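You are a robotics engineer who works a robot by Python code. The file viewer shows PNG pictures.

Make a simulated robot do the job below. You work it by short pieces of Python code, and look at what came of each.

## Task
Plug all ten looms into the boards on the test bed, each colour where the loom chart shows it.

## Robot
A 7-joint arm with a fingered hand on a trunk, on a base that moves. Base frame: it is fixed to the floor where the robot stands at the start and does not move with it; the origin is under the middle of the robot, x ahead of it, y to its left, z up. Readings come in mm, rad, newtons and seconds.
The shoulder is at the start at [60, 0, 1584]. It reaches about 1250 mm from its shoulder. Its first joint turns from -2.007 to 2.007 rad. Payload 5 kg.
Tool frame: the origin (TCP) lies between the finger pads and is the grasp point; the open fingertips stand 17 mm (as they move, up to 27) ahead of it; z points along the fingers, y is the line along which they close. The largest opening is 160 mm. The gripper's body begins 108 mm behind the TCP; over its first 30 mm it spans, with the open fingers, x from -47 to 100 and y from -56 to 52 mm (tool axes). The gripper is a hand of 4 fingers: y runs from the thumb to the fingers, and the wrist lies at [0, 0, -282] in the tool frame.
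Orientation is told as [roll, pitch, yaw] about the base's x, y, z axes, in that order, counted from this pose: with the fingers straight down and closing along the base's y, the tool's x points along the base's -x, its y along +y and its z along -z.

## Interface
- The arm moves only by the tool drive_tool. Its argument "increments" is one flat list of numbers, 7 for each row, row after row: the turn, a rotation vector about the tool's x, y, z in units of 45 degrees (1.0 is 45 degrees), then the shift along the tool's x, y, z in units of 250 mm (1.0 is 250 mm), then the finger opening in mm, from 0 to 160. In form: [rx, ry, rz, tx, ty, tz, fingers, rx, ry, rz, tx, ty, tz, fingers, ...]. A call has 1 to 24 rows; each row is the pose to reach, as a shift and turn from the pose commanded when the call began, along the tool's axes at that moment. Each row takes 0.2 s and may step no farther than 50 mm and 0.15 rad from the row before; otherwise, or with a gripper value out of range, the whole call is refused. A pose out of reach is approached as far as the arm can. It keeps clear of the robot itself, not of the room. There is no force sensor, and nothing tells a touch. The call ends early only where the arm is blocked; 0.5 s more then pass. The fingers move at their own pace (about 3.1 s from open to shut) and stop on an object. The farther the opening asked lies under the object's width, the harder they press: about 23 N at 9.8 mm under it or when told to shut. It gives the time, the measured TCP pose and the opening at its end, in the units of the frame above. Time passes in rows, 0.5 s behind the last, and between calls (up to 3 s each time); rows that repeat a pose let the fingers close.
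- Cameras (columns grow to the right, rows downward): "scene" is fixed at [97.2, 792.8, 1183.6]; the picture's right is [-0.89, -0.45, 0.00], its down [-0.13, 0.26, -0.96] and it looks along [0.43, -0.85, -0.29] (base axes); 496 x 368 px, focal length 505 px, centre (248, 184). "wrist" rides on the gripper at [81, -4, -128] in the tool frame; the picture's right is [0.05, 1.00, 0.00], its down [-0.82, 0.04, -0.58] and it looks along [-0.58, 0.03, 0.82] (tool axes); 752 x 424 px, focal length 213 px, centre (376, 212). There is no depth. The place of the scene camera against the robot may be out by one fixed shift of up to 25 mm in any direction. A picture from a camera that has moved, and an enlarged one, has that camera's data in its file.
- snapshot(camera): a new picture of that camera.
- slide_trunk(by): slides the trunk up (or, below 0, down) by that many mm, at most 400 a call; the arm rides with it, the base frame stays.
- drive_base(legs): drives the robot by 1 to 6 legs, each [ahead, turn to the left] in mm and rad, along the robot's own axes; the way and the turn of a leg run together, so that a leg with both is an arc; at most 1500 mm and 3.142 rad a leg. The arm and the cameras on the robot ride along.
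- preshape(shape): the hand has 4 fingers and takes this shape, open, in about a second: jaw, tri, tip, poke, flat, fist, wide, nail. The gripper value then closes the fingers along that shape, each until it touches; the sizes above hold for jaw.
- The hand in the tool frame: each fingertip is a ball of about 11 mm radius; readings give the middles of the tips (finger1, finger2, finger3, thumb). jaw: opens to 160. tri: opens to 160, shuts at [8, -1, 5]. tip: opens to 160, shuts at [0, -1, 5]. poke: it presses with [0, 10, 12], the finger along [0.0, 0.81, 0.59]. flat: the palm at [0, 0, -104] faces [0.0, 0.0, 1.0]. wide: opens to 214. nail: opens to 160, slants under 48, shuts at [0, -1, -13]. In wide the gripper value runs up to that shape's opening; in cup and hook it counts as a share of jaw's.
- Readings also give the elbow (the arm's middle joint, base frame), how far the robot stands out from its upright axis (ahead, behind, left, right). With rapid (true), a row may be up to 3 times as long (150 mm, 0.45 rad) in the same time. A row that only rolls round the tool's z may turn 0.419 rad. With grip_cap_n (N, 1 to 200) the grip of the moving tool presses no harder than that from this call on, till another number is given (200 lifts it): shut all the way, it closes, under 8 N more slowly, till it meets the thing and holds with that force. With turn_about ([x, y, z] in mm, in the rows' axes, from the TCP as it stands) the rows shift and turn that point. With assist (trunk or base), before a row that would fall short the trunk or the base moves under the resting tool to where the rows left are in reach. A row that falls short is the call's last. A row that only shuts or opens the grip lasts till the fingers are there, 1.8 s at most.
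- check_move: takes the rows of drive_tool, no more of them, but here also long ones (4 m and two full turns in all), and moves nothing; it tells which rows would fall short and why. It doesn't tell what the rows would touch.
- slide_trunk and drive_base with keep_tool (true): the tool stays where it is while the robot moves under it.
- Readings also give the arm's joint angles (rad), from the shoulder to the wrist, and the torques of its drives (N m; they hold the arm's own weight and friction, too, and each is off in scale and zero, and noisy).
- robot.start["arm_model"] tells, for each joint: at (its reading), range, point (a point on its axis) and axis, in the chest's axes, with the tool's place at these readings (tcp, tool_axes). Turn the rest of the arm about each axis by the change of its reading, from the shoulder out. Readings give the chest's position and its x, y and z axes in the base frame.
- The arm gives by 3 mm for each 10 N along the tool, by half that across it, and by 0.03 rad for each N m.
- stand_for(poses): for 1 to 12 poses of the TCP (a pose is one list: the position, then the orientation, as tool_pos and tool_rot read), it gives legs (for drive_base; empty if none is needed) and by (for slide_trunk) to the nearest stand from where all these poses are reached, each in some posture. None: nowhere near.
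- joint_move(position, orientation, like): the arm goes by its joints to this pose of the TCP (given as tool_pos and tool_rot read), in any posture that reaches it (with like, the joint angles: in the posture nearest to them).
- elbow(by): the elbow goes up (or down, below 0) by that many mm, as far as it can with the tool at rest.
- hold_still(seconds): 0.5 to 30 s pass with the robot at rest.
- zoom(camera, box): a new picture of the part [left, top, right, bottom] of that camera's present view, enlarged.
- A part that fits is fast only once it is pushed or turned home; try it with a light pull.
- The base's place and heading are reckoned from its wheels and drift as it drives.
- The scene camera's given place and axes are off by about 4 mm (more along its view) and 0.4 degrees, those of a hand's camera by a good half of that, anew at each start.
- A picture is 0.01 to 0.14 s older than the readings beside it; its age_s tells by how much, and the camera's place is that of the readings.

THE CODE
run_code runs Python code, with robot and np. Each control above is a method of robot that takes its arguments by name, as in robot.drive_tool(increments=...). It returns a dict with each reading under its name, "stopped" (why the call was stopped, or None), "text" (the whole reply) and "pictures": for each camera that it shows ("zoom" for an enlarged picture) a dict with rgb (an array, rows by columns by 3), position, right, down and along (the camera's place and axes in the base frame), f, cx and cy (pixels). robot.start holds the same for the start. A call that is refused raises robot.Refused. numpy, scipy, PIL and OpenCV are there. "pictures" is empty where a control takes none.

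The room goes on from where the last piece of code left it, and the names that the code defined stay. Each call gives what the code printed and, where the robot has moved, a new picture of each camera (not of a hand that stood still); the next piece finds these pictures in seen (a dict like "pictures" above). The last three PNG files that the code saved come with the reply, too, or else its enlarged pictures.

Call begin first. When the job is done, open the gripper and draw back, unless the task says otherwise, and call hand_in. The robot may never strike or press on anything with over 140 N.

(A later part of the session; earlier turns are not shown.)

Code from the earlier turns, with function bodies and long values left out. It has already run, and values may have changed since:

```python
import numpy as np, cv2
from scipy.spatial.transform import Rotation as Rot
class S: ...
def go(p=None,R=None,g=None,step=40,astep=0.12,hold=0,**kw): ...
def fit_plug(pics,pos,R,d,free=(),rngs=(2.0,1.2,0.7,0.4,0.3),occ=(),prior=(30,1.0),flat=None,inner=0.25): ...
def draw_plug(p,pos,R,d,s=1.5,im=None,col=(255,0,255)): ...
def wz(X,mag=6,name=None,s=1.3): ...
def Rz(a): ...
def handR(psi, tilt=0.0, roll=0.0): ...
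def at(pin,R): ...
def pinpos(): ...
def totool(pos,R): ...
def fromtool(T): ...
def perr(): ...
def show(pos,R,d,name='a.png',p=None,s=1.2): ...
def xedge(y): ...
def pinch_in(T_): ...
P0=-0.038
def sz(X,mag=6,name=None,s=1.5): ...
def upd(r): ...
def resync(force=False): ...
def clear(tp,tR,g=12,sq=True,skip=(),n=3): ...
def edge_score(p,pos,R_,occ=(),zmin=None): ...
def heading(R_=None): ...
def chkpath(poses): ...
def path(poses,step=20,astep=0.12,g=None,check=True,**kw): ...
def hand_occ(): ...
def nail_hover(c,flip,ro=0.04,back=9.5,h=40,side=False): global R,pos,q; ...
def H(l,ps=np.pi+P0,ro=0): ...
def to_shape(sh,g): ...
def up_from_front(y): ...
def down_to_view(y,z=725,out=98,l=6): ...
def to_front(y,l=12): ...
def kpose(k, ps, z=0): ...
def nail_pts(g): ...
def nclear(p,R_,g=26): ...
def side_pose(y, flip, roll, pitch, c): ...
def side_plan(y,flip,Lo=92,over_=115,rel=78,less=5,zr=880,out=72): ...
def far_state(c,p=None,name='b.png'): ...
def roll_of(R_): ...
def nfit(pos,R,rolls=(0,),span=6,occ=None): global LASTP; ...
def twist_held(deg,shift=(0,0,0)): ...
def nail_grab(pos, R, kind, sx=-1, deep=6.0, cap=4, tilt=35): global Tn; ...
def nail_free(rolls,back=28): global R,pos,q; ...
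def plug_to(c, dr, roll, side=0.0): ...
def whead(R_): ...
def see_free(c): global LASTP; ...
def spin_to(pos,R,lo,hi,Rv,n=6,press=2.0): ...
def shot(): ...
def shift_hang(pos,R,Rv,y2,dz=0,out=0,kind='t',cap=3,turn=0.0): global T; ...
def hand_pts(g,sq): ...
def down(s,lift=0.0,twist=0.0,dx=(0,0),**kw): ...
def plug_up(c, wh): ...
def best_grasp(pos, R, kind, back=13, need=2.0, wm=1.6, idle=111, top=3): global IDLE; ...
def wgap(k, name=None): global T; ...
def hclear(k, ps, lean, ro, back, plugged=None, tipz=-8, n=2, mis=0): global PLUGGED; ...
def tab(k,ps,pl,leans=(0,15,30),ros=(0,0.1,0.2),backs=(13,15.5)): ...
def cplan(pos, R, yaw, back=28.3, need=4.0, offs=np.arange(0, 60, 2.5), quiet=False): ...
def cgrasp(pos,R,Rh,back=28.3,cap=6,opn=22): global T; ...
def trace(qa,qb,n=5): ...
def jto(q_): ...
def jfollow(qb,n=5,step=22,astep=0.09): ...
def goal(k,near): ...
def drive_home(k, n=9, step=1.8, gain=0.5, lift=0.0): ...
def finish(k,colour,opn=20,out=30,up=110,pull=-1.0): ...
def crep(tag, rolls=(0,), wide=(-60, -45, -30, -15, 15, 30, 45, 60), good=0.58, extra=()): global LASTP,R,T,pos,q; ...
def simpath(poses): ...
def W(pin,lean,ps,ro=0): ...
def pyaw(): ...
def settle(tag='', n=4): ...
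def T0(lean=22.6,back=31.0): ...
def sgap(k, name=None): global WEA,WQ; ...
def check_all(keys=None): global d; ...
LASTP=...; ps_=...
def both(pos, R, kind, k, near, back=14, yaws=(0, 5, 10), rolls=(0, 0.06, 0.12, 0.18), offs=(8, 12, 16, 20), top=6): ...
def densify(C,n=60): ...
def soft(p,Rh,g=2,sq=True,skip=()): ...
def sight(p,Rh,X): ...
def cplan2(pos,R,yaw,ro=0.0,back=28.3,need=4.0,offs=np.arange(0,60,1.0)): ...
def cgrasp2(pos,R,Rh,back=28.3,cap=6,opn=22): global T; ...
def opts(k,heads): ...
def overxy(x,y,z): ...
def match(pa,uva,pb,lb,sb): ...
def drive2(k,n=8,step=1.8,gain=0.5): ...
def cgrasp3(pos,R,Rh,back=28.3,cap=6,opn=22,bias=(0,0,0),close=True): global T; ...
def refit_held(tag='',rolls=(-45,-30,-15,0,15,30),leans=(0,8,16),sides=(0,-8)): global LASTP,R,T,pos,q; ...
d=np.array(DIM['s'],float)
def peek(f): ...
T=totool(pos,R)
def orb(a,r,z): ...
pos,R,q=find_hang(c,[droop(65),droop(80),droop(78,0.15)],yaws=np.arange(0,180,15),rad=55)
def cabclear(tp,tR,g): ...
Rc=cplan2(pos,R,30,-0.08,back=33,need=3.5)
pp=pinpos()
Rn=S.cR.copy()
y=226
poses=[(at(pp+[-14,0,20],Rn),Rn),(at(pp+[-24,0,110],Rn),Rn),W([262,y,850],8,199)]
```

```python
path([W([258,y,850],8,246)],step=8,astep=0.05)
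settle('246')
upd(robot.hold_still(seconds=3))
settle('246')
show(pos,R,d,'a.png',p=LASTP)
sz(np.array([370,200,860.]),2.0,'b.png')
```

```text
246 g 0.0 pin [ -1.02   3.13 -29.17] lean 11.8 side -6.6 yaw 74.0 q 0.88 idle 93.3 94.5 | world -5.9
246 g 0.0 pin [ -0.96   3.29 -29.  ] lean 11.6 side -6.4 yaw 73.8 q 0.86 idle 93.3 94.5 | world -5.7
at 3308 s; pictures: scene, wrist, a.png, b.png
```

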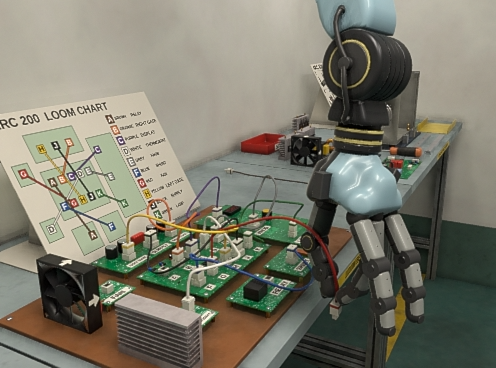

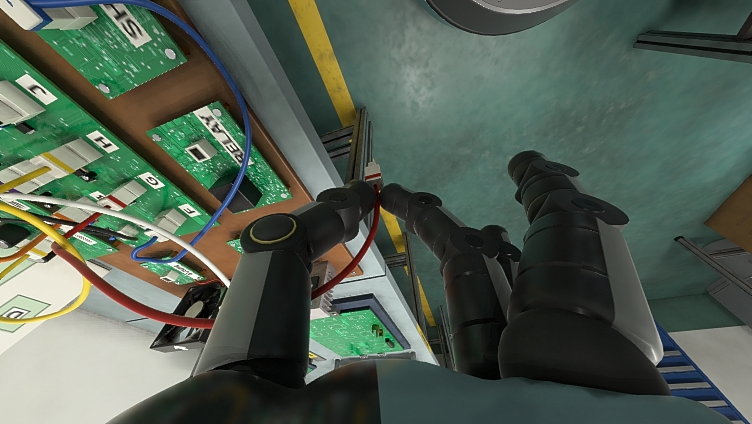

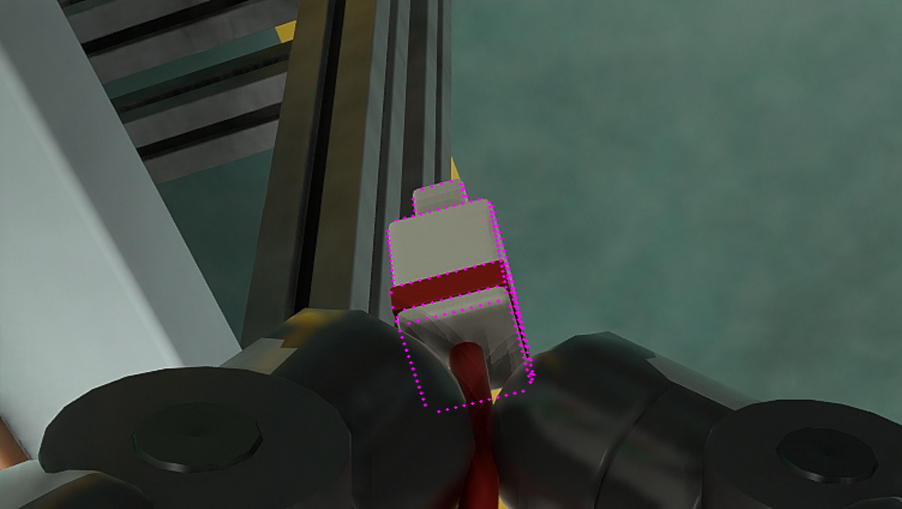

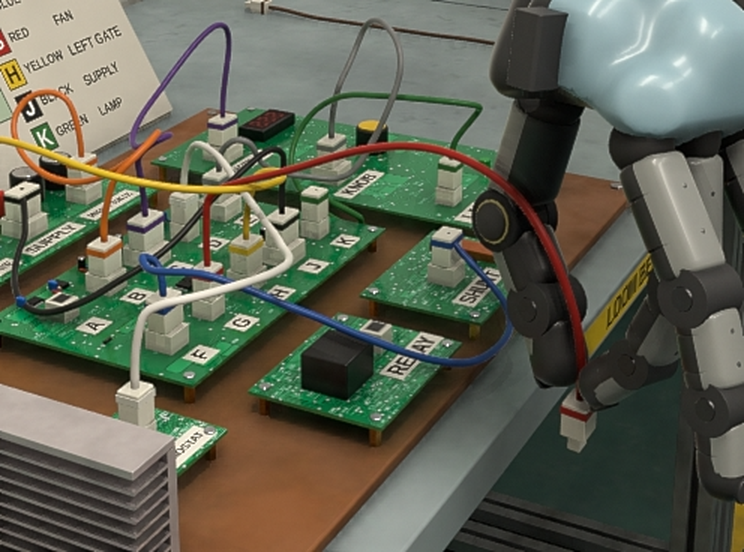

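```python
def crep2(tag='',rolls=(0,),z0=None,sz_=3.0,quiet=False):
    global T,pos,R,q,LASTP
    P0_,R0_=fromtool(T); pp=pinpos(); z0=pinch_in(T)[2] if z0 is None else z0
    LASTP=wz(P0_,6); occ=hand_occ(); cam=np.array(LASTP['position'])
    # slide along the ray so that the pinch is on the axis
    v=P0_-cam; v/=np.linalg.norm(v); ss=np.arange(-8,8,0.1); s=ss[np.argmin([np.linalg.norm((R0_.T@(pp-P0_-s*v))[:2]) for s in ss])]; P0_=P0_+s*v
    pri=lambda p_,R_:(R_.T@(pp-p_)-[0,0,z0])/np.array([0.5,0.5,sz_]); res=[]
    for ro in rolls:
        for rg in ((0.7,0.5,0.3,0.3),(1.5,1,0.6,0.4,0.3)):
            res.append(fit_plug([LASTP],P0_,R0_@Rz(np.radians(ro)),d,rngs=rg,occ=occ,flat=pri))
    pos,R,_,q=max(res,key=lambda r:r[3])
    if q>0.55: T=totool(pos,R)
    n=T[1][:,2]; 
    if not quiet: print(tag,'g',S.g,'pin',pinch_in(T),'lean %.1f side %.1f'%(np.degrees(np.arctan2(n[0],n[2])),np.degrees(np.arcsin(n[1]))),'yawin %.1f'%((np.degrees(heading())-np.degrees(P0)-pyaw())%180),'world %.1f'%pyaw(),'q %.2f'%q)
crep2('now',z0=-33)
def vert_hand(ps):
    # hand pose with heading ps in which the held plug's axis is vertical
    n=T[1][:,2]; Rh=handR(np.radians(ps),0,0); a=Rh@n; ax=np.cross(a,[0,0,-1.]); s=np.linalg.norm(ax)
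    Q=Rot.from_rotvec(ax/s*np.arcsin(s)).as_matrix() if s>1e-6 else np.eye(3)
    return Q@Rh
def tip_at(X,Rh): return np.array(X,float)-Rh@(T[0]+8*T[1][:,2])
Rh=vert_hand(228); 
for z in (830,800,788,784): print(z,clear(tip_at([357,262,z],Rh),Rh,g=2), soft(tip_at([357,262,z],Rh),Rh))
```

```text
now g 0.0 pin [ -0.38   0.52 -32.27] lean 12.8 side -6.0 yawin 72.8 world -4.6 q 0.85
830 [(42.6, 'thnail', 'cube'), (57.2, 'thnail', 'relayb'), (66.2, 'thnail', 'bed')] [(34, 'th', 'white'), (50, 'thnail', 'blue'), (72, 'th', 'yellow')]
800 [(24.7, 'th', 'cube'), (30.5, 'thnail', 'relayb'), (36.2, 'thnail', 'bed')] [(23, 'th', 'white'), (31, 'th', 'blue'), (68, 'th', 'yellow')]
788 [(17.0, 'th', 'cube'), (22.1, 'thnail', 'relayb'), (24.2, 'thnail', 'bed')] [(22, 'th', 'blue'), (24, 'th', 'white'), (69, 'th', 'yellow')]
784 [(14.0, 'th', 'cube'), (20.0, 'thnail', 'relayb'), (20.2, 'thnail', 'bed')] [(20, 'th', 'blue'), (25, 'th', 'white'), (69, 'th', 'yellow')]
at 3308 s; pictures: 4651_zoom.png
```

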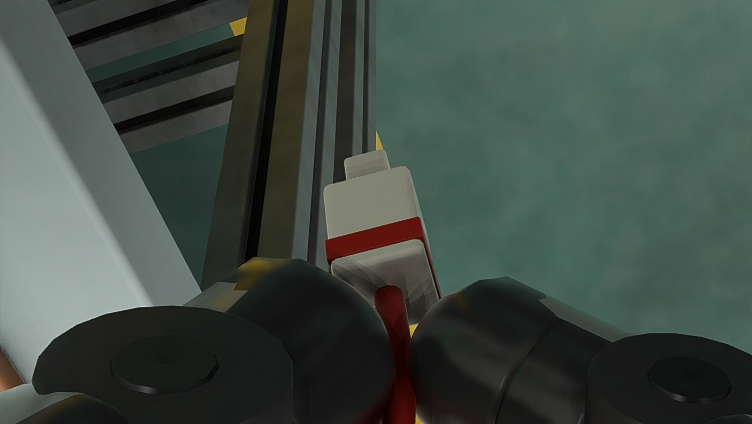

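```python
Rh=vert_hand(230)
path([(tip_at([300,245,830],vert_hand(240)),vert_hand(240)),(tip_at([357,262,830],Rh),Rh),(tip_at([357,262,800],Rh),Rh)],step=12,astep=0.06)
upd(robot.hold_still(seconds=1.0))
crep2('over bed',rolls=(0,12,-12))
show(pos,R,d,'a.png',p=LASTP)
ps_=sz(pos,5); draw_plug(ps_,pos,R,d).save('b.png')
print(pos+8*R[:,2])
```

```text
over bed g 0.0 pin [ -0.38   0.52 -32.27] lean 12.8 side -6.0 yawin 72.8 world -20.0 q 0.42
Traceback (most recent call last):
  File "code608", line 6, in <module>
    ps_=sz(pos,5); draw_plug(ps_,pos,R,d).save('b.png')
                   ^^^^^^^^^^^^^^^^^^^^^^^^^^^
AttributeError: 'numpy.ndarray' object has no attribute 'save'. Did you mean: 'ravel'?
at 3312 s; pictures: scene, wrist, a.png
```

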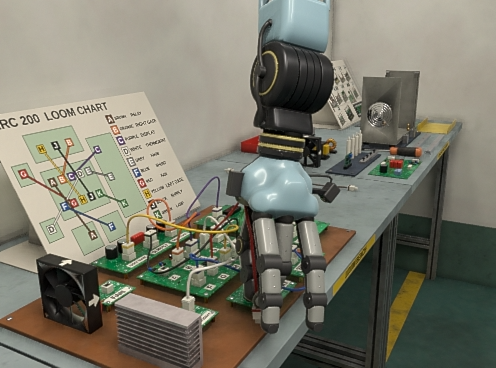

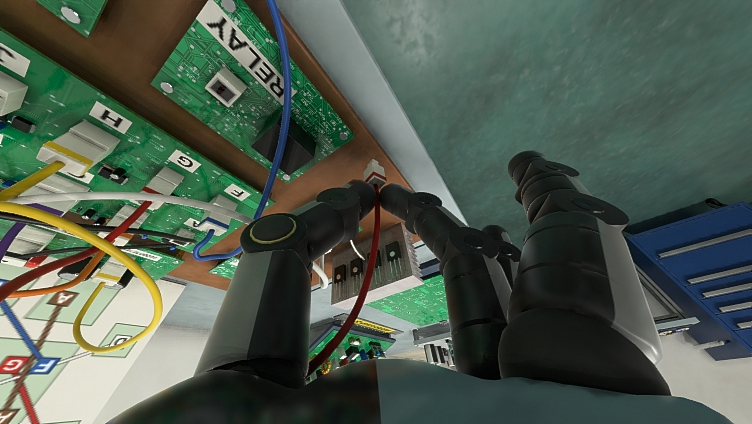

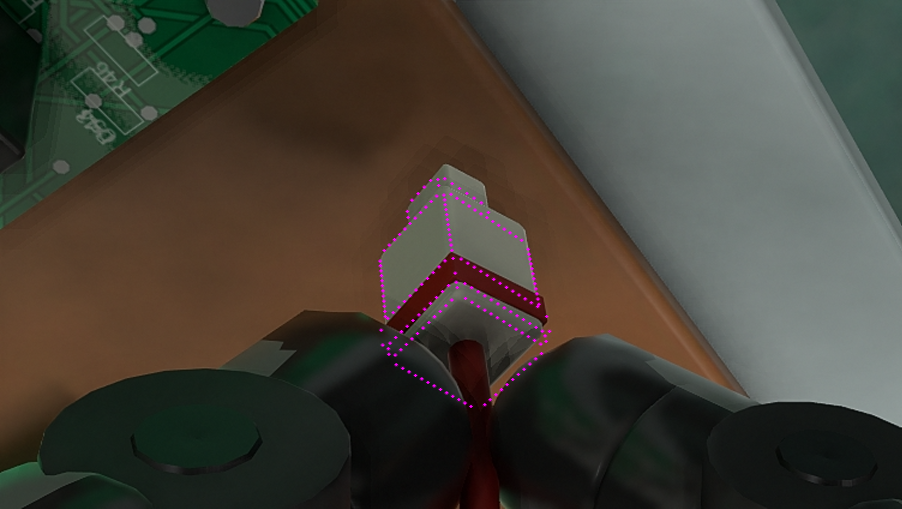

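```python
def crep3(tag='',rolls=(-40,-20,0,20,40),**kw):
    # swivelled plug: coarse search over yaw about its axis, then refine
    global T
    P0_,R0_=fromtool(T); p=wz(P0_,6); occ=hand_occ(); best=None
    for ro in np.arange(-60,61,6):
        s=edge_score(p,P0_,R0_@Rz(np.radians(ro)),occ)
        if best is None or s>best[0]: best=(s,ro)
    T=totool(P0_,R0_@Rz(np.radians(best[1]))); crep2(tag,rolls=(0,6,-6),**kw)
crep3('230')
Rh=vert_hand(262)
print(clear(tip_at([354,262,784],Rh),Rh,g=2), soft(tip_at([354,262,784],Rh),Rh))
path([(tip_at([354,262,800],Rh),Rh)],step=12,astep=0.06)
upd(robot.hold_still(seconds=1.0))
crep3('262')
show(pos,R,d,'a.png',p=LASTP)
```

```text
230 g 0.0 pin [ -0.56   0.32 -32.27] lean 12.8 side -6.0 yawin 48.8 world 4.0 q 0.47
[(20.2, 'thnail', 'bed'), (24.7, 'th', 'cube'), (25.9, 'th', 'relayb')] [(4, 'th', 'white'), (27, 'th', 'blue'), (68, 'palm', 'yellow')]
262 g 0.0 pin [ -0.52   0.38 -32.27] lean 12.8 side -6.0 yawin 54.8 world 30.0 q 0.43
at 3315 s; pictures: scene, wrist, a.png
```

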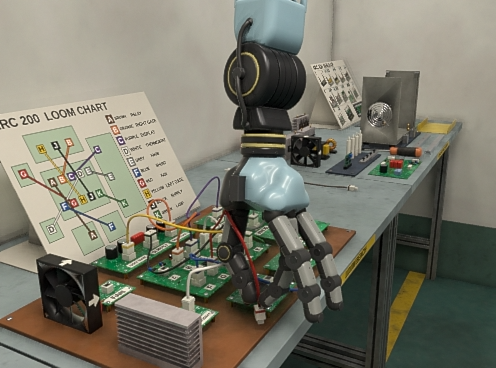

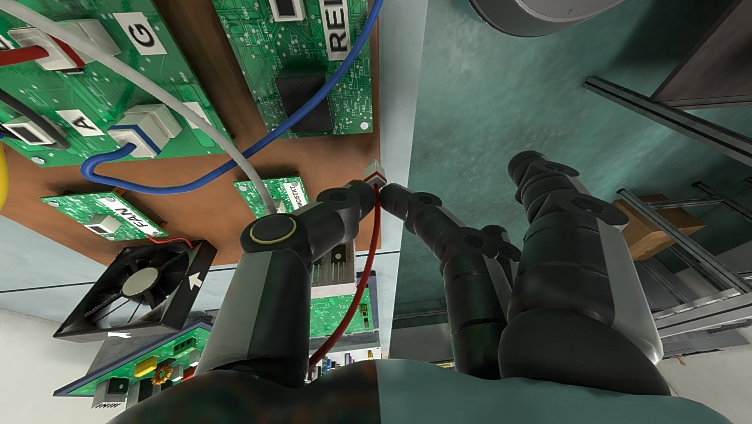

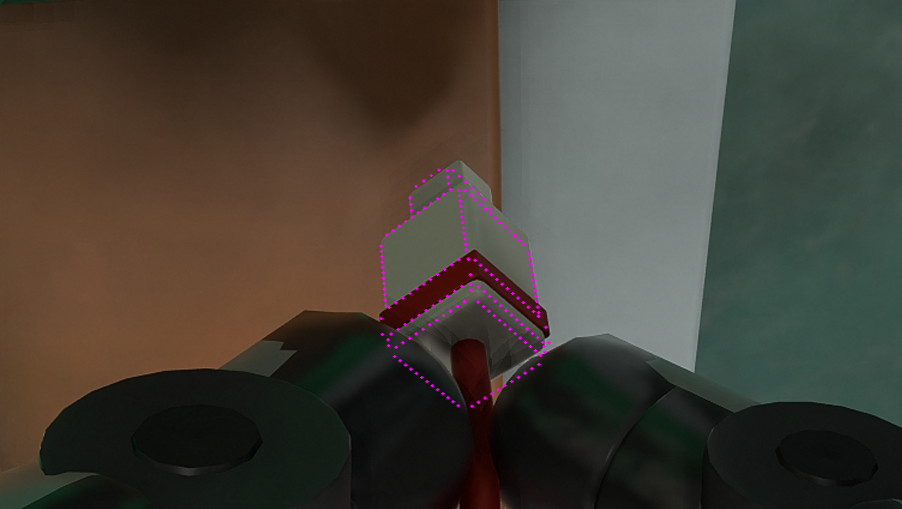

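```python
Rh=vert_hand(238)
print(clear(tip_at([329,325,776],Rh),Rh,g=2), soft(tip_at([329,325,776],Rh),Rh))
path([(tip_at([335,290,803],vert_hand(250)),vert_hand(250)),(tip_at([329,325,795],Rh),Rh)],step=12,astep=0.06)
upd(robot.hold_still(seconds=1.0))
refit_held('strip',rolls=(-15,0,15,30),leans=(10,14,18),sides=(-3,-7))
crep2('strip',z0=-32.5)
```

```text
[(12.2, 'thnail', 'bed'), (20.2, 'thnail', 'bench'), (43.5, 'th', 'sink')] [(49, 'th', 'white'), (71, 'th', 'blue'), (130, 'palm', 'yellow')]
strip g 0.0 pin [ -0.12   0.24 -32.68] lean 15.0 side -6.4 yaw -77.2 q 0.72 idle 93.3 94.5
strip g 0.0 pin [ -0.21   0.09 -32.86] lean 15.1 side -6.5 yawin 102.6 world -41.7 q 0.72
at 3318 s; pictures: scene, wrist, a.png, b.png
```

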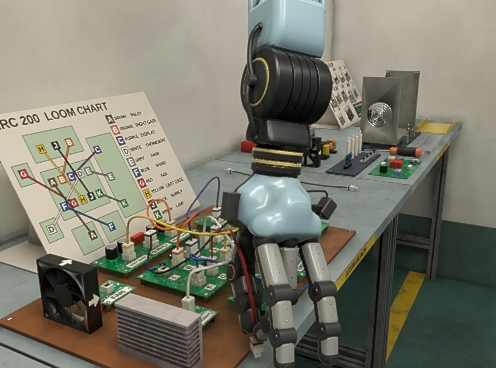

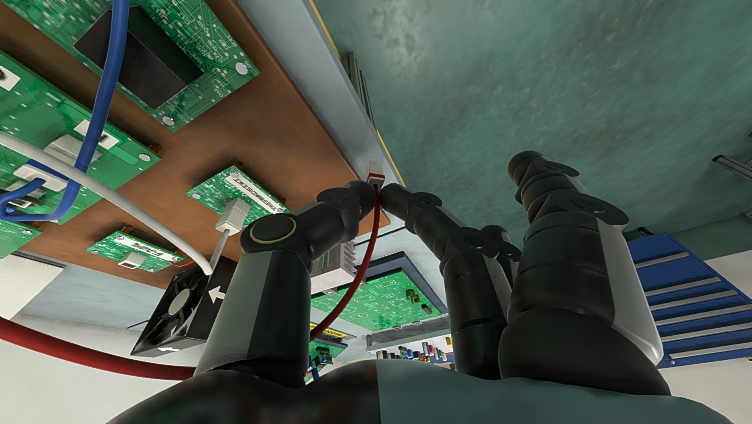

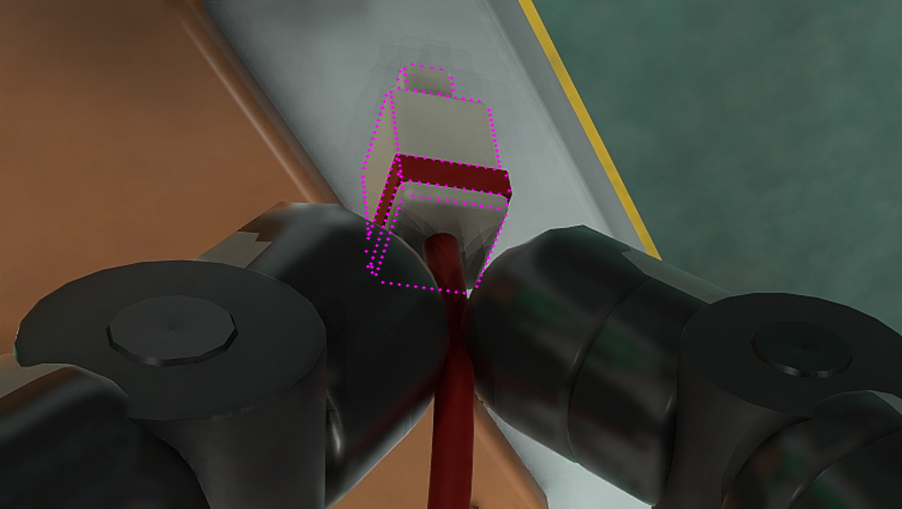

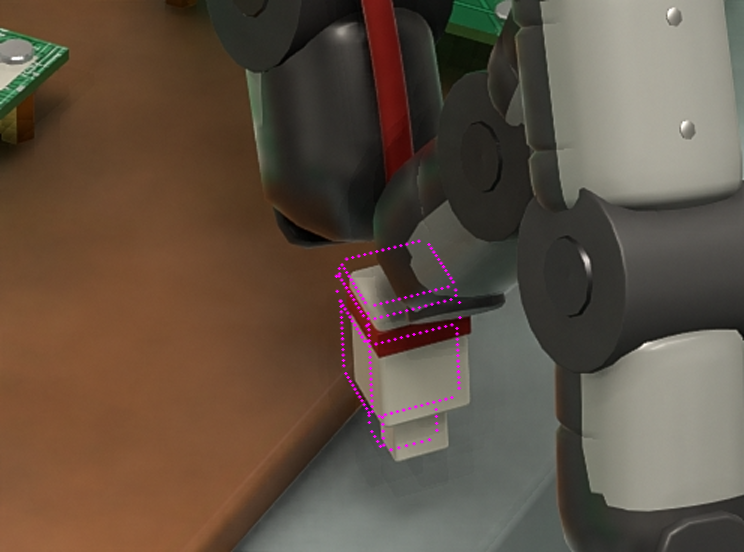

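```python
Rh=vert_hand(212)
print(clear(tip_at([329,325,776],Rh),Rh,g=2))
path([(tip_at([329,325,792],Rh),Rh)],step=12,astep=0.06)
upd(robot.hold_still(seconds=1.0))
crep3('212',z0=-32.7)
show(pos,R,d,'a.png',p=LASTP)
```

```text
[(13.9, 'thnail', 'bed'), (20.6, 'thnail', 'bench'), (50.0, 'th', 'sink')]
212 g 0.0 pin [ -0.32   0.65 -32.24] lean 14.0 side -6.8 yawin 93.0 world -57.9 q 0.78
at 3322 s; pictures: scene, wrist, a.png
```

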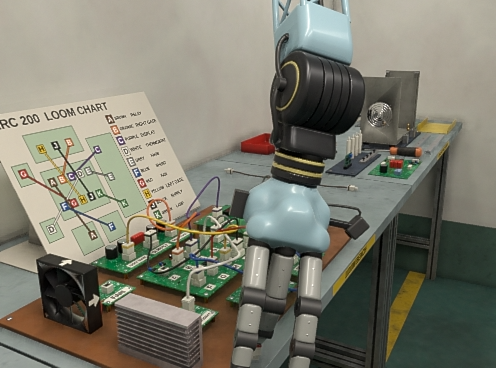

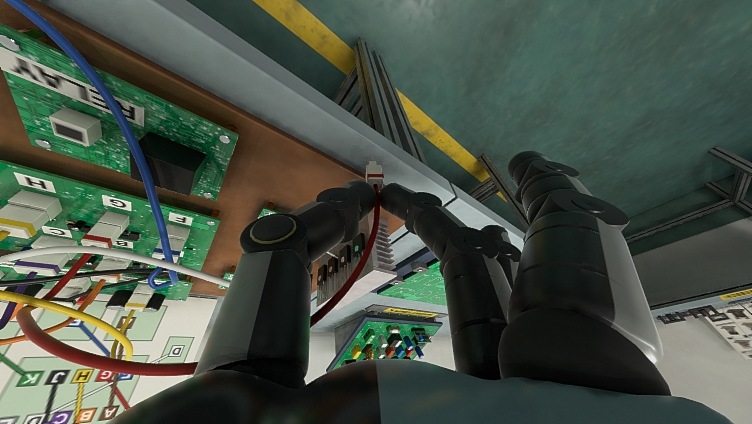

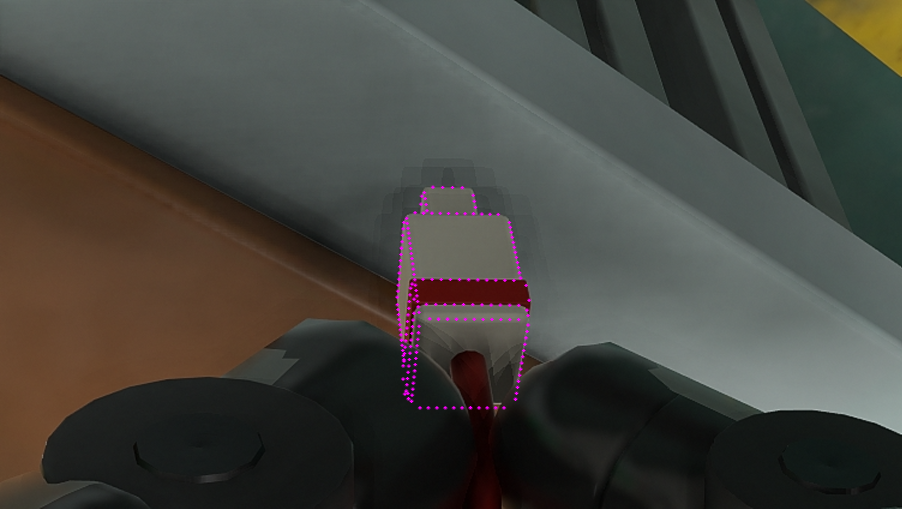

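```python
Rh=vert_hand(192)
print(clear(tip_at([329,325,776],Rh),Rh,g=2))
path([(tip_at([329,325,790],Rh),Rh)],step=12,astep=0.06)
upd(robot.hold_still(seconds=1.0))
crep3('192',z0=-32.7)
show(pos,R,d,'a.png',p=LASTP)
```

```text
[(14.4, 'thnail', 'bed'), (19.9, 'thnail', 'bench'), (37.9, 'idle-30', 'sink')]
192 g 0.0 pin [ -0.28   0.47 -32.43] lean 12.8 side -5.9 yawin 78.0 world -63.0 q 0.75
at 3324 s; pictures: scene, wrist, a.png
```

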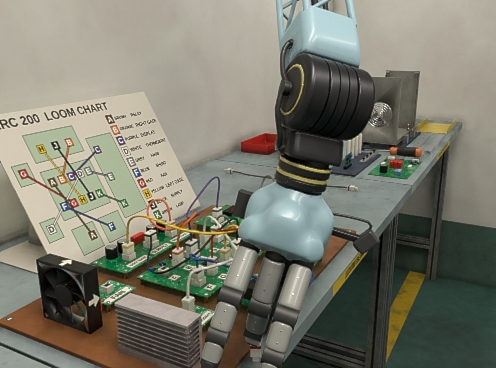

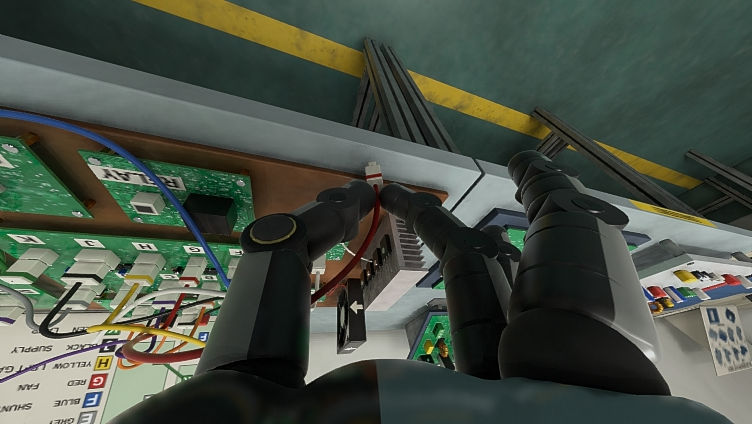

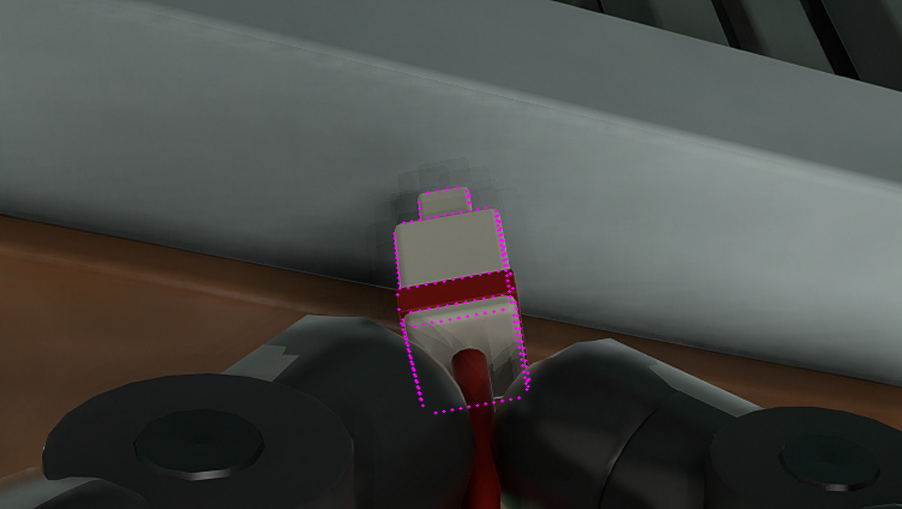

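```python
Rh=vert_hand(192)
go(tip_at([329,325,784],Rh),Rh,g=0,step=3,hold=3,grip_cap_n=1.5,quiet=True)
crep2('784')
for i in range(4):
    down(1.5); crep2('d%d'%i); print('   tip',pos+8*R[:,2],'pin',pinpos(),'err',perr()[0])
show(pos,R,d,'a.png',p=LASTP)
```

```text
784 g 0.0 pin [ -0.27   0.45 -32.39] lean 12.5 side -6.5 yawin 75.8 world -61.0 q 0.82
d0 g 0.0 pin [ -0.23   0.45 -32.47] lean 12.5 side -6.7 yawin 75.7 world -60.9 q 0.80
   tip [329.38 324.43 782.46] pin [329.55 324.94 822.93] err [-1.96 -1.51 -1.37]
d1 g 0.0 pin [ -0.23   0.45 -32.47] lean 12.5 side -6.7 yawin 75.5 world -60.7 q 0.79
   tip [329.39 324.42 780.96] pin [329.55 324.94 821.43] err [-1.24 -0.32 -1.17]
d2 g 0.0 pin [ -0.21   0.45 -32.23] lean 12.2 side -6.7 yawin 75.4 world -60.6 q 0.76
   tip [329.55 324.46 779.7 ] pin [329.55 324.94 819.93] err [-1.94 -0.22 -1.07]
d3 g 0.0 pin [ -0.24   0.44 -31.61] lean 12.7 side -5.6 yawin 75.3 world -60.5 q 0.81
   tip [329.07 325.19 778.82] pin [329.55 324.94 818.43] err [-0.05 -1.64  0.04]
at 3328 s; pictures: scene, wrist, a.png
```

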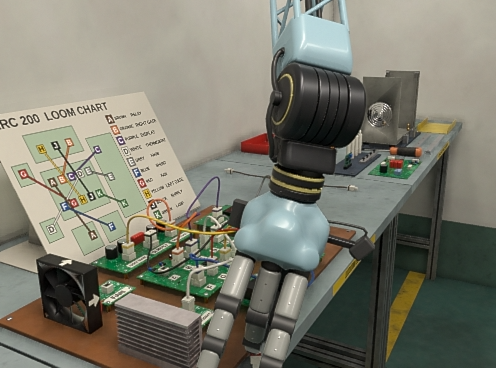

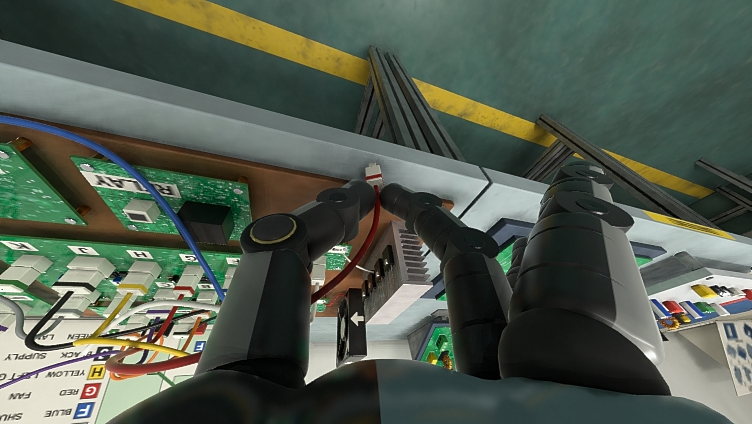

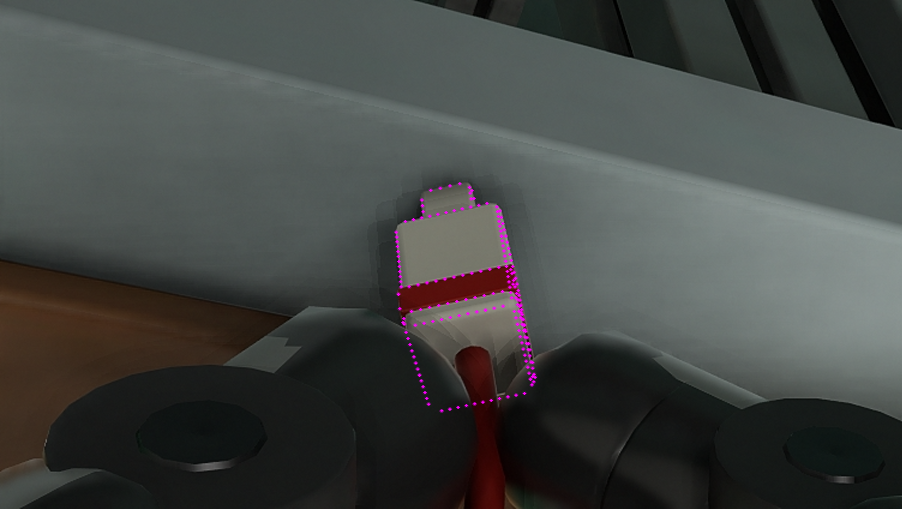

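```python
for i in range(3):
    down(1.2); crep2('d%d'%i); print('   tip',pos+8*R[:,2],'pin',pinpos(),'err',perr()[0])
show(pos,R,d,'a.png',p=LASTP)
```

```text
d0 g 0.0 pin [ -0.34   0.49 -31.23] lean 12.7 side -6.1 yawin 74.4 world -59.6 q 0.81
   tip [329.01 324.85 778.  ] pin [329.55 324.94 817.23] err [-0.04 -1.24  0.84]
d1 g 0.0 pin [ -0.31   0.4  -30.85] lean 12.8 side -6.3 yawin 74.1 world -59.3 q 0.78
   tip [329.07 324.74 777.19] pin [329.55 324.94 816.03] err [-1.13 -0.23  1.04]
d2 g 0.0 pin [ -0.55   0.38 -30.29] lean 12.0 side -5.9 yawin 75.7 world -60.8 q 0.73
   tip [329.47 325.39 776.54] pin [329.55 324.94 814.83] err [-1.04 -1.53  1.24]
at 3330 s; pictures: scene, wrist, a.png
```

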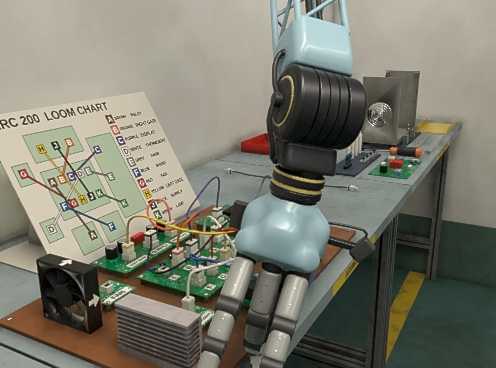

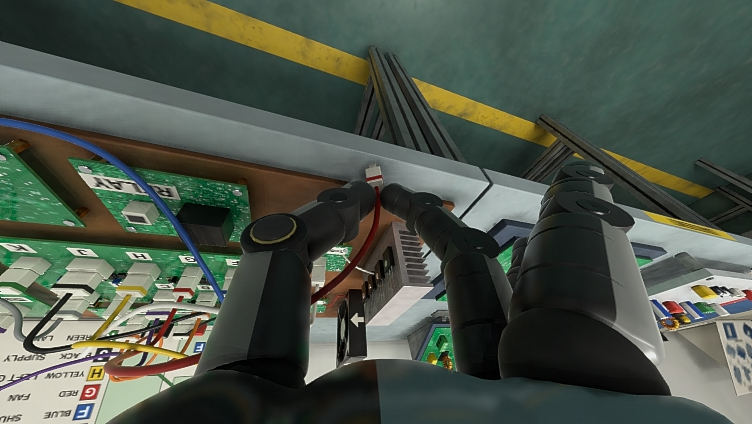

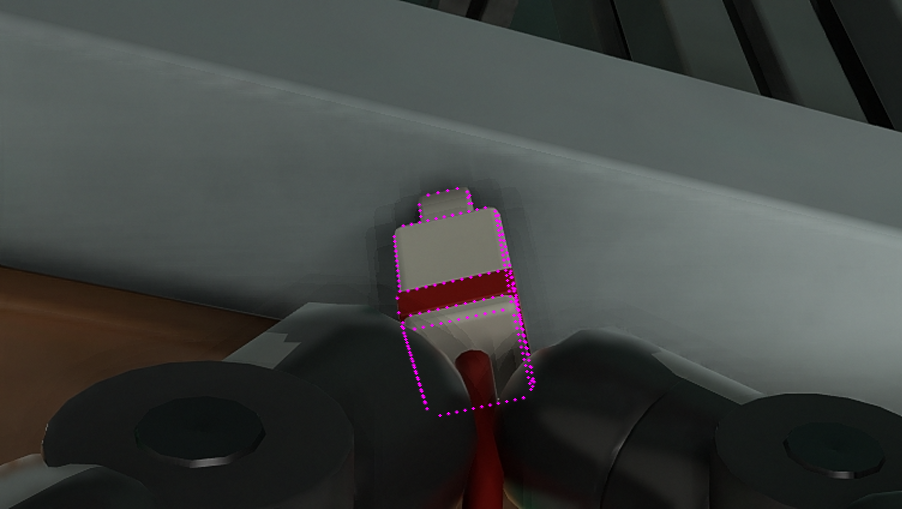

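```python
def level_side(deg,dz=0):
    piv=pos-24*R[:,2]; ax=S.cR[:,0]*[1,1,0]; ax/=np.linalg.norm(ax)
    Q=Rot.from_rotvec(np.radians(deg)*ax).as_matrix()
    go(piv+Q@(S.cp-piv)+[0,0,dz],Q@S.cR,step=1.2,astep=0.02,quiet=True,contact=True)
print('tool y z-comp',S.cR[2,1])
for sg in (1,-1):
    ax=S.cR[:,0]*[1,1,0]; ax/=np.linalg.norm(ax); print(sg,(Rot.from_rotvec(np.radians(3*sg)*ax).as_matrix()@S.cR)[2,1])
sg=1 if abs((Rot.from_rotvec(np.radians(3)*ax).as_matrix()@S.cR)[2,1])<abs(S.cR[2,1]) else -1
for i in range(2):
    level_side(3*sg); crep2('l%d'%i); print('   tip',pos+8*R[:,2],'err',perr()[0],S.cR[2,1])
show(pos,R,d,'a.png',p=LASTP)
print(S.r['fingertips'])
```

```text
tool y z-comp 0.1023105709041036
1 0.050123050871764746
-1 0.15421766477311488
l0 g 0.0 pin [ -0.55   0.38 -30.29] lean 12.0 side -5.9 yawin 75.6 world -60.8 q 0.34
   tip [332.32 326.23 774.08] err [-0.42 -1.91 -0.7 ] 0.050123050871764746
l1 g 0.0 pin [ -0.55   0.38 -30.29] lean 12.0 side -5.9 yawin 75.7 world -60.8 q 0.32
   tip [334.34 324.31 774.19] err [-0.84 -0.01 -0.23] -0.0022124728432691924
[[29.5, 118.3, -9.0], [-0.1, 10.7, 7.3], [-30.0, 117.3, -9.1], [0.6, -12.6, 5.6]]
at 3332 s; pictures: scene, wrist, a.png
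```

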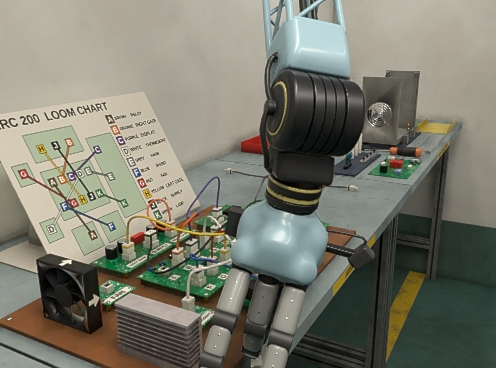

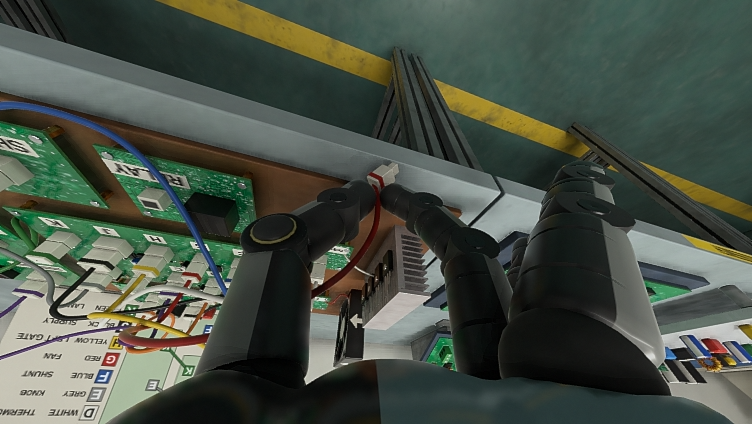

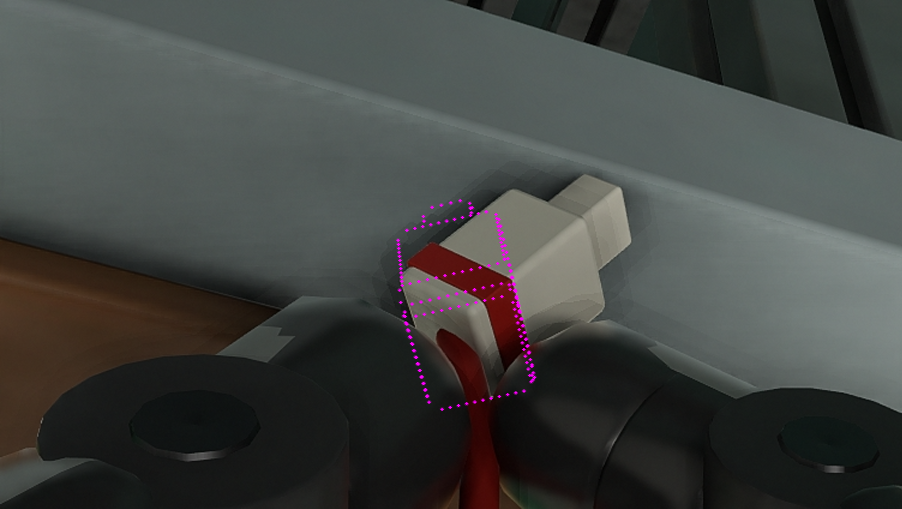

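```python
go(S.cp+[0,0,10.],S.cR,step=2,quiet=True,contact=True)
go(S.cp+[0,0,12.],S.cR,g=0,step=4,hold=3,grip_cap_n=5,quiet=True,contact=True)
upd(robot.hold_still(seconds=2.0))
LASTP=wz(pinpos()+[0,0,-20],6,'a.png')
sz(pinpos()+[0,0,-20],5,'b.png')
```

```text
at 3338 s; pictures: scene, wrist, a.png, b.png
```

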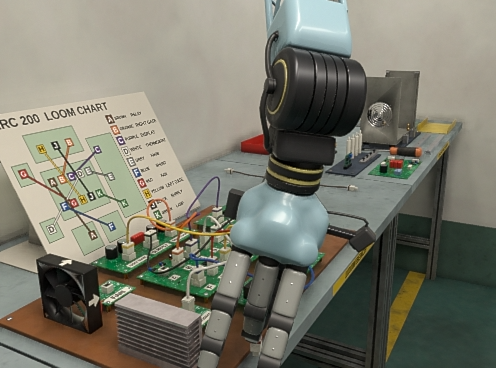

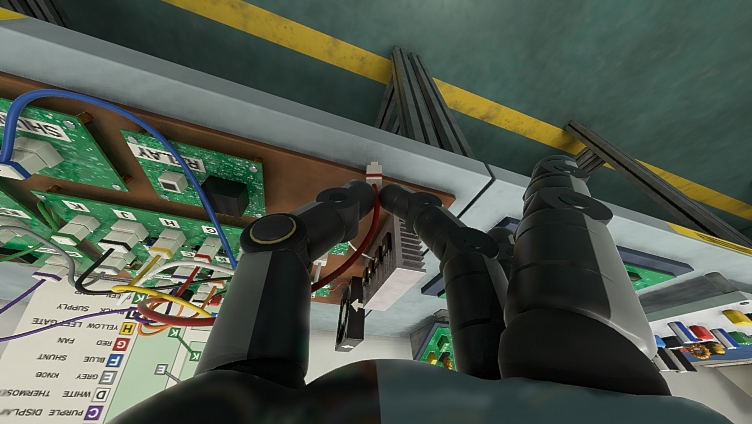

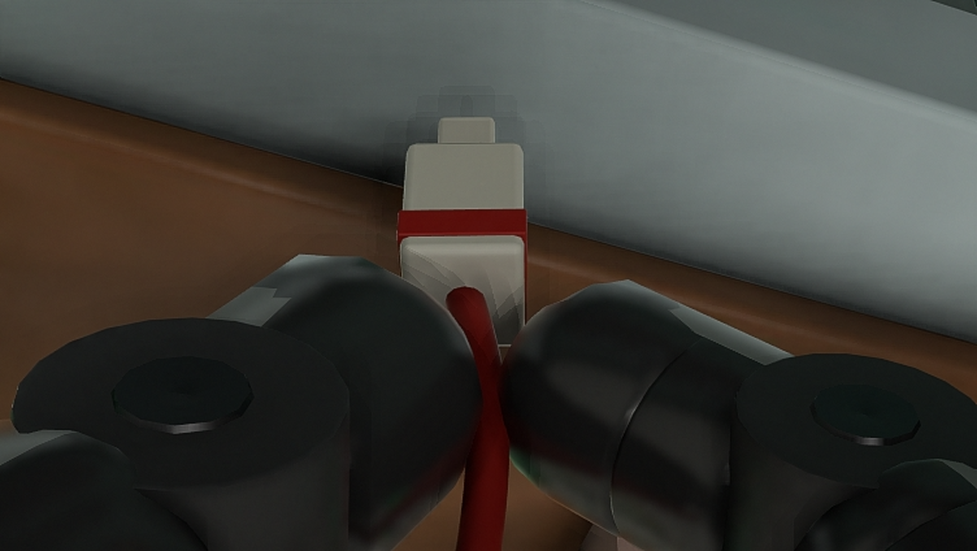

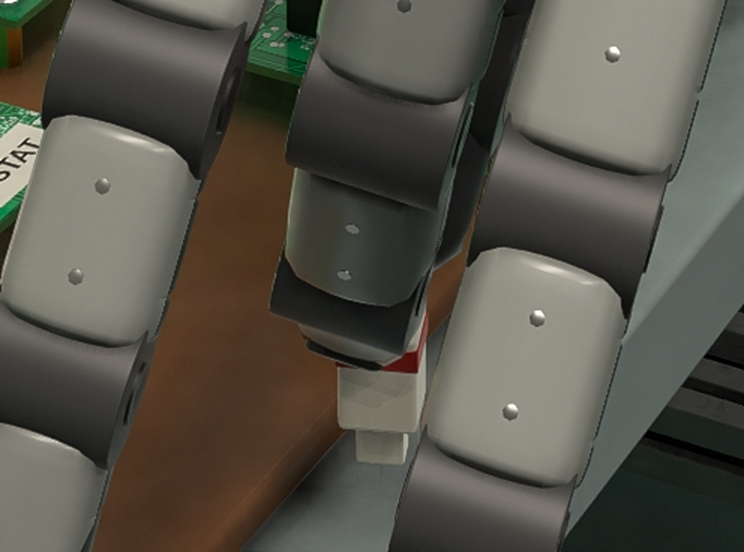

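```python
go(g=0,hold=2,grip_cap_n=8,quiet=True,contact=True)
resync()
refit_held('after',rolls=(-15,0,15),leans=(8,12,16),sides=(-8,-3,3))
poses=[W([332,322,880],10,185),W(orb(130,190,940),10,160),W(orb(112,172,955),10,135)]
path(poses,step=16,astep=0.08)
upd(robot.hold_still(seconds=1.0))
crep3('112')
show(pos,R,d,'a.png',p=LASTP)
```

```text
after g 0.0 pin [  2.28   3.66 -29.79] lean 11.2 side 0.2 yaw 85.6 q 0.80 idle 105.0 94.5
112 g 0.0 pin [  0.79   1.79 -34.67] lean 9.9 side -0.3 yawin 27.7 world -70.6 q 0.87
at 3343 s; pictures: scene, wrist, b.png, a.png
```

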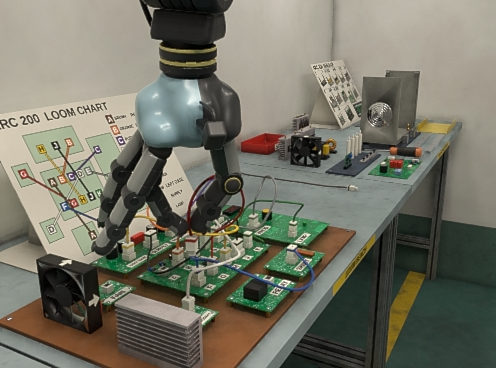

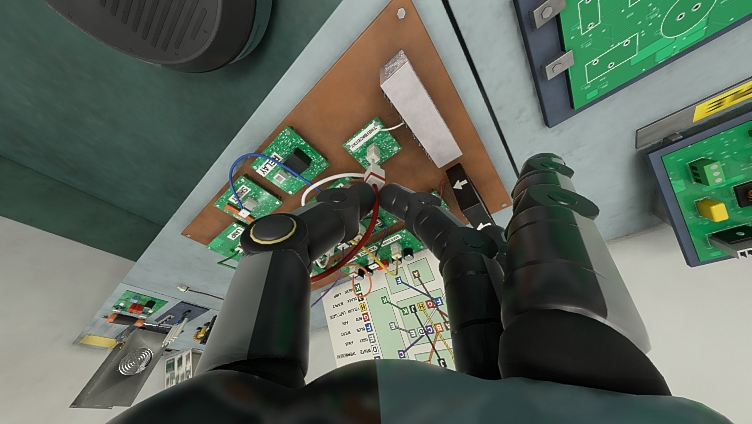

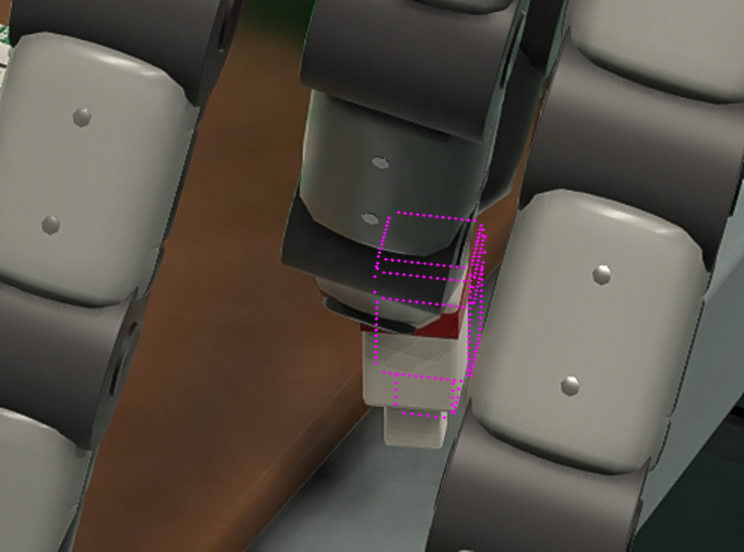

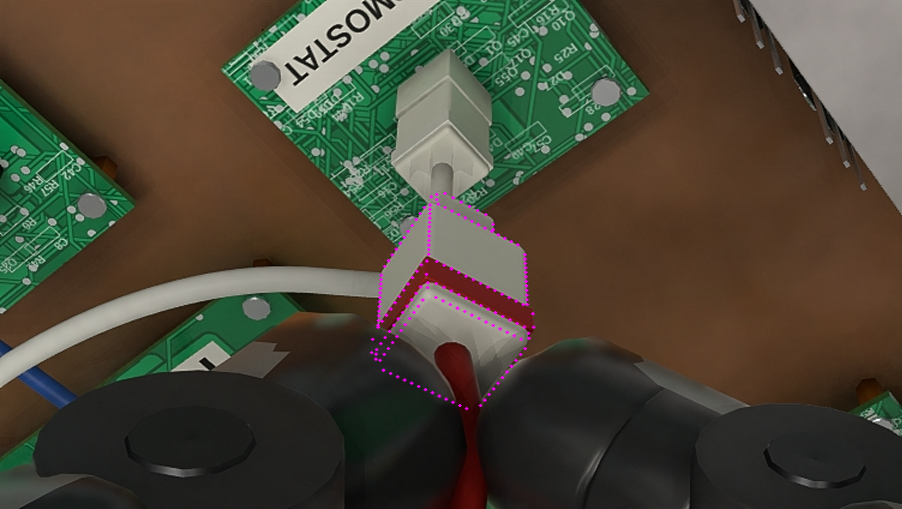

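```python
print([ (j['range']) for j in robot.start['arm_model']['joints']] if 'joints' in robot.start['arm_model'] else robot.start['arm_model'])
F=np.array(orb(47,166,930))
poses=[W(orb(90,168,955),10,105),W(orb(65,168,950),10,75),W(F,10,47),W(F,10,10),W(F,10,-20),W(F,10,-45),W(F,10,-65),W(F-[0,0,85],10,-65),W(F-[0,0,85],10,-80)]
simpath(poses)
print(chkpath(poses)[:400])
```

```text
{'at': [1.6736, 1.18421, 0.53407, 1.57499, -0.90111, 0.6456, -2.23542], 'range': [[-1.95477, 1.95477], [-0.31416, 2.70526], [-2.56563, 2.56563], [0.03491, 2.56563], [-2.86234, 2.86234], [-2.00713, 2.00713], [-3.00197, 3.00197]], 'point': [[60.0, 0.4, -99.9], [60.0, 0.4, 0.1], [45.8, -137.6, 56.6], [33.0, -475.7, 153.9], [98.8, -570.3, 52.3], [247.1, -686.7, -197.9], [247.1, -686.7, -267.9]], 'axis': [[0.0, -0.0003, -1.0], [0.9947, -0.1026, 0.0], [-0.0951, -0.9212, 0.3772], [0.8759, 0.1027, 0.4715], [0.4735, -0.3714, -0.7987], [0.6167, 0.7872, -0.0004], [-0.0002, -0.0004, -1.0]], 'slides': [False, False, False, False, False, False, False], 'tcp': [247.1, -686.8, -479.7], 'tool_axes': [[-1.0, -0.0001, 0.0002], [-0.0001, 1.0, -0.0004], [-0.0002, -0.0004, -1.0]]}
   [482. 335. 955.] [ 0.01  1.25  0.88  1.65 -1.31  1.05  1.18] 
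   [553. 319. 950.] [ 0.01  1.32  0.87  1.4  -1.16  1.13  1.43] 
   [595. 288. 930.] [ 0.03  1.39  0.86  1.24 -1.06  1.16  1.72] 
   [595. 288. 930.] [ 0.06  1.39  0.85  1.22 -0.94  1.12  2.26] 
   [595. 288. 930.] [ 0.1   1.37  0.84  1.27 -0.88  1.03  2.74] 
   [595. 288. 930.] [ 0.    1.24  0.57  1.33 -0.54  0.81  2.99] 
   [595. 288. 930.] [-0.2   1.14  0.2   1.39 -0.01  0.65  2.99] 
   [595. 288. 845.] [-0.21  1.28  0.2   1.31 -0.02  0.59  2.98] 
   [595. 288. 845.] [-0.32  1.25  0.    1.36  0.34  0.54  2.99] 
every row is in reach
fingertips at the last pose, as now bent (base frame): [[493.0, 245.0, 843.0], [578.0, 292.0, 842.0], [490.0, 305.0, 852.0], [601.0, 296.0, 843.0]]
at 3343 s; pictures: scene, wrist
```

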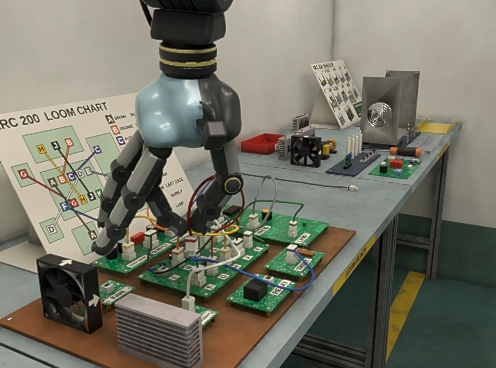

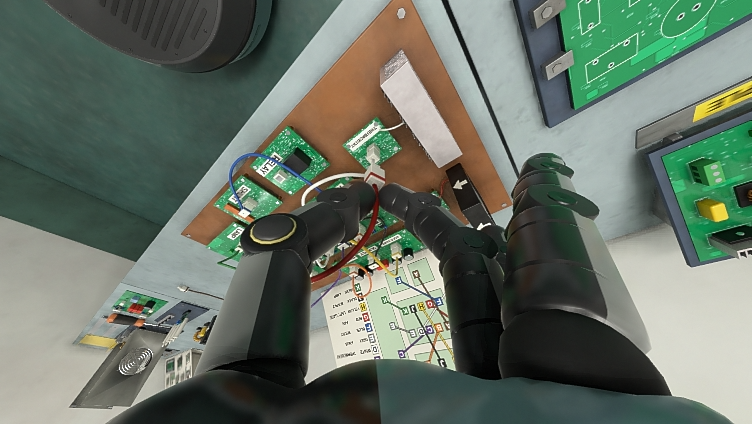

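```python
path([W(orb(90,168,955),10,105),W(orb(65,168,950),10,75),W(F,10,47)],step=16,astep=0.08)
upd(robot.hold_still(seconds=1.0)); crep3('47')
for ps_ in (20,-5):
    path([W(F,10,ps_)],step=16,astep=0.08); upd(robot.hold_still(seconds=0.8)); crep3(str(ps_))
show(pos,R,d,'a.png',p=LASTP)
sz(np.array(orb(47,85,900)),2.2,'b.png')
```

```text
47 g 0.0 pin [  0.33   0.38 -34.09] lean 11.4 side -2.0 yawin 31.1 world 18.1 q 0.57
20 g 0.0 pin [  0.01   1.05 -34.11] lean 10.4 side 0.1 yawin 2.6 world 19.5 q 0.61
-5 g 0.0 pin [  0.03  -0.01 -34.54] lean 9.2 side -2.8 yawin 159.2 world 18.0 q 0.61
at 3355 s; pictures: scene, wrist, a.png, b.png
```

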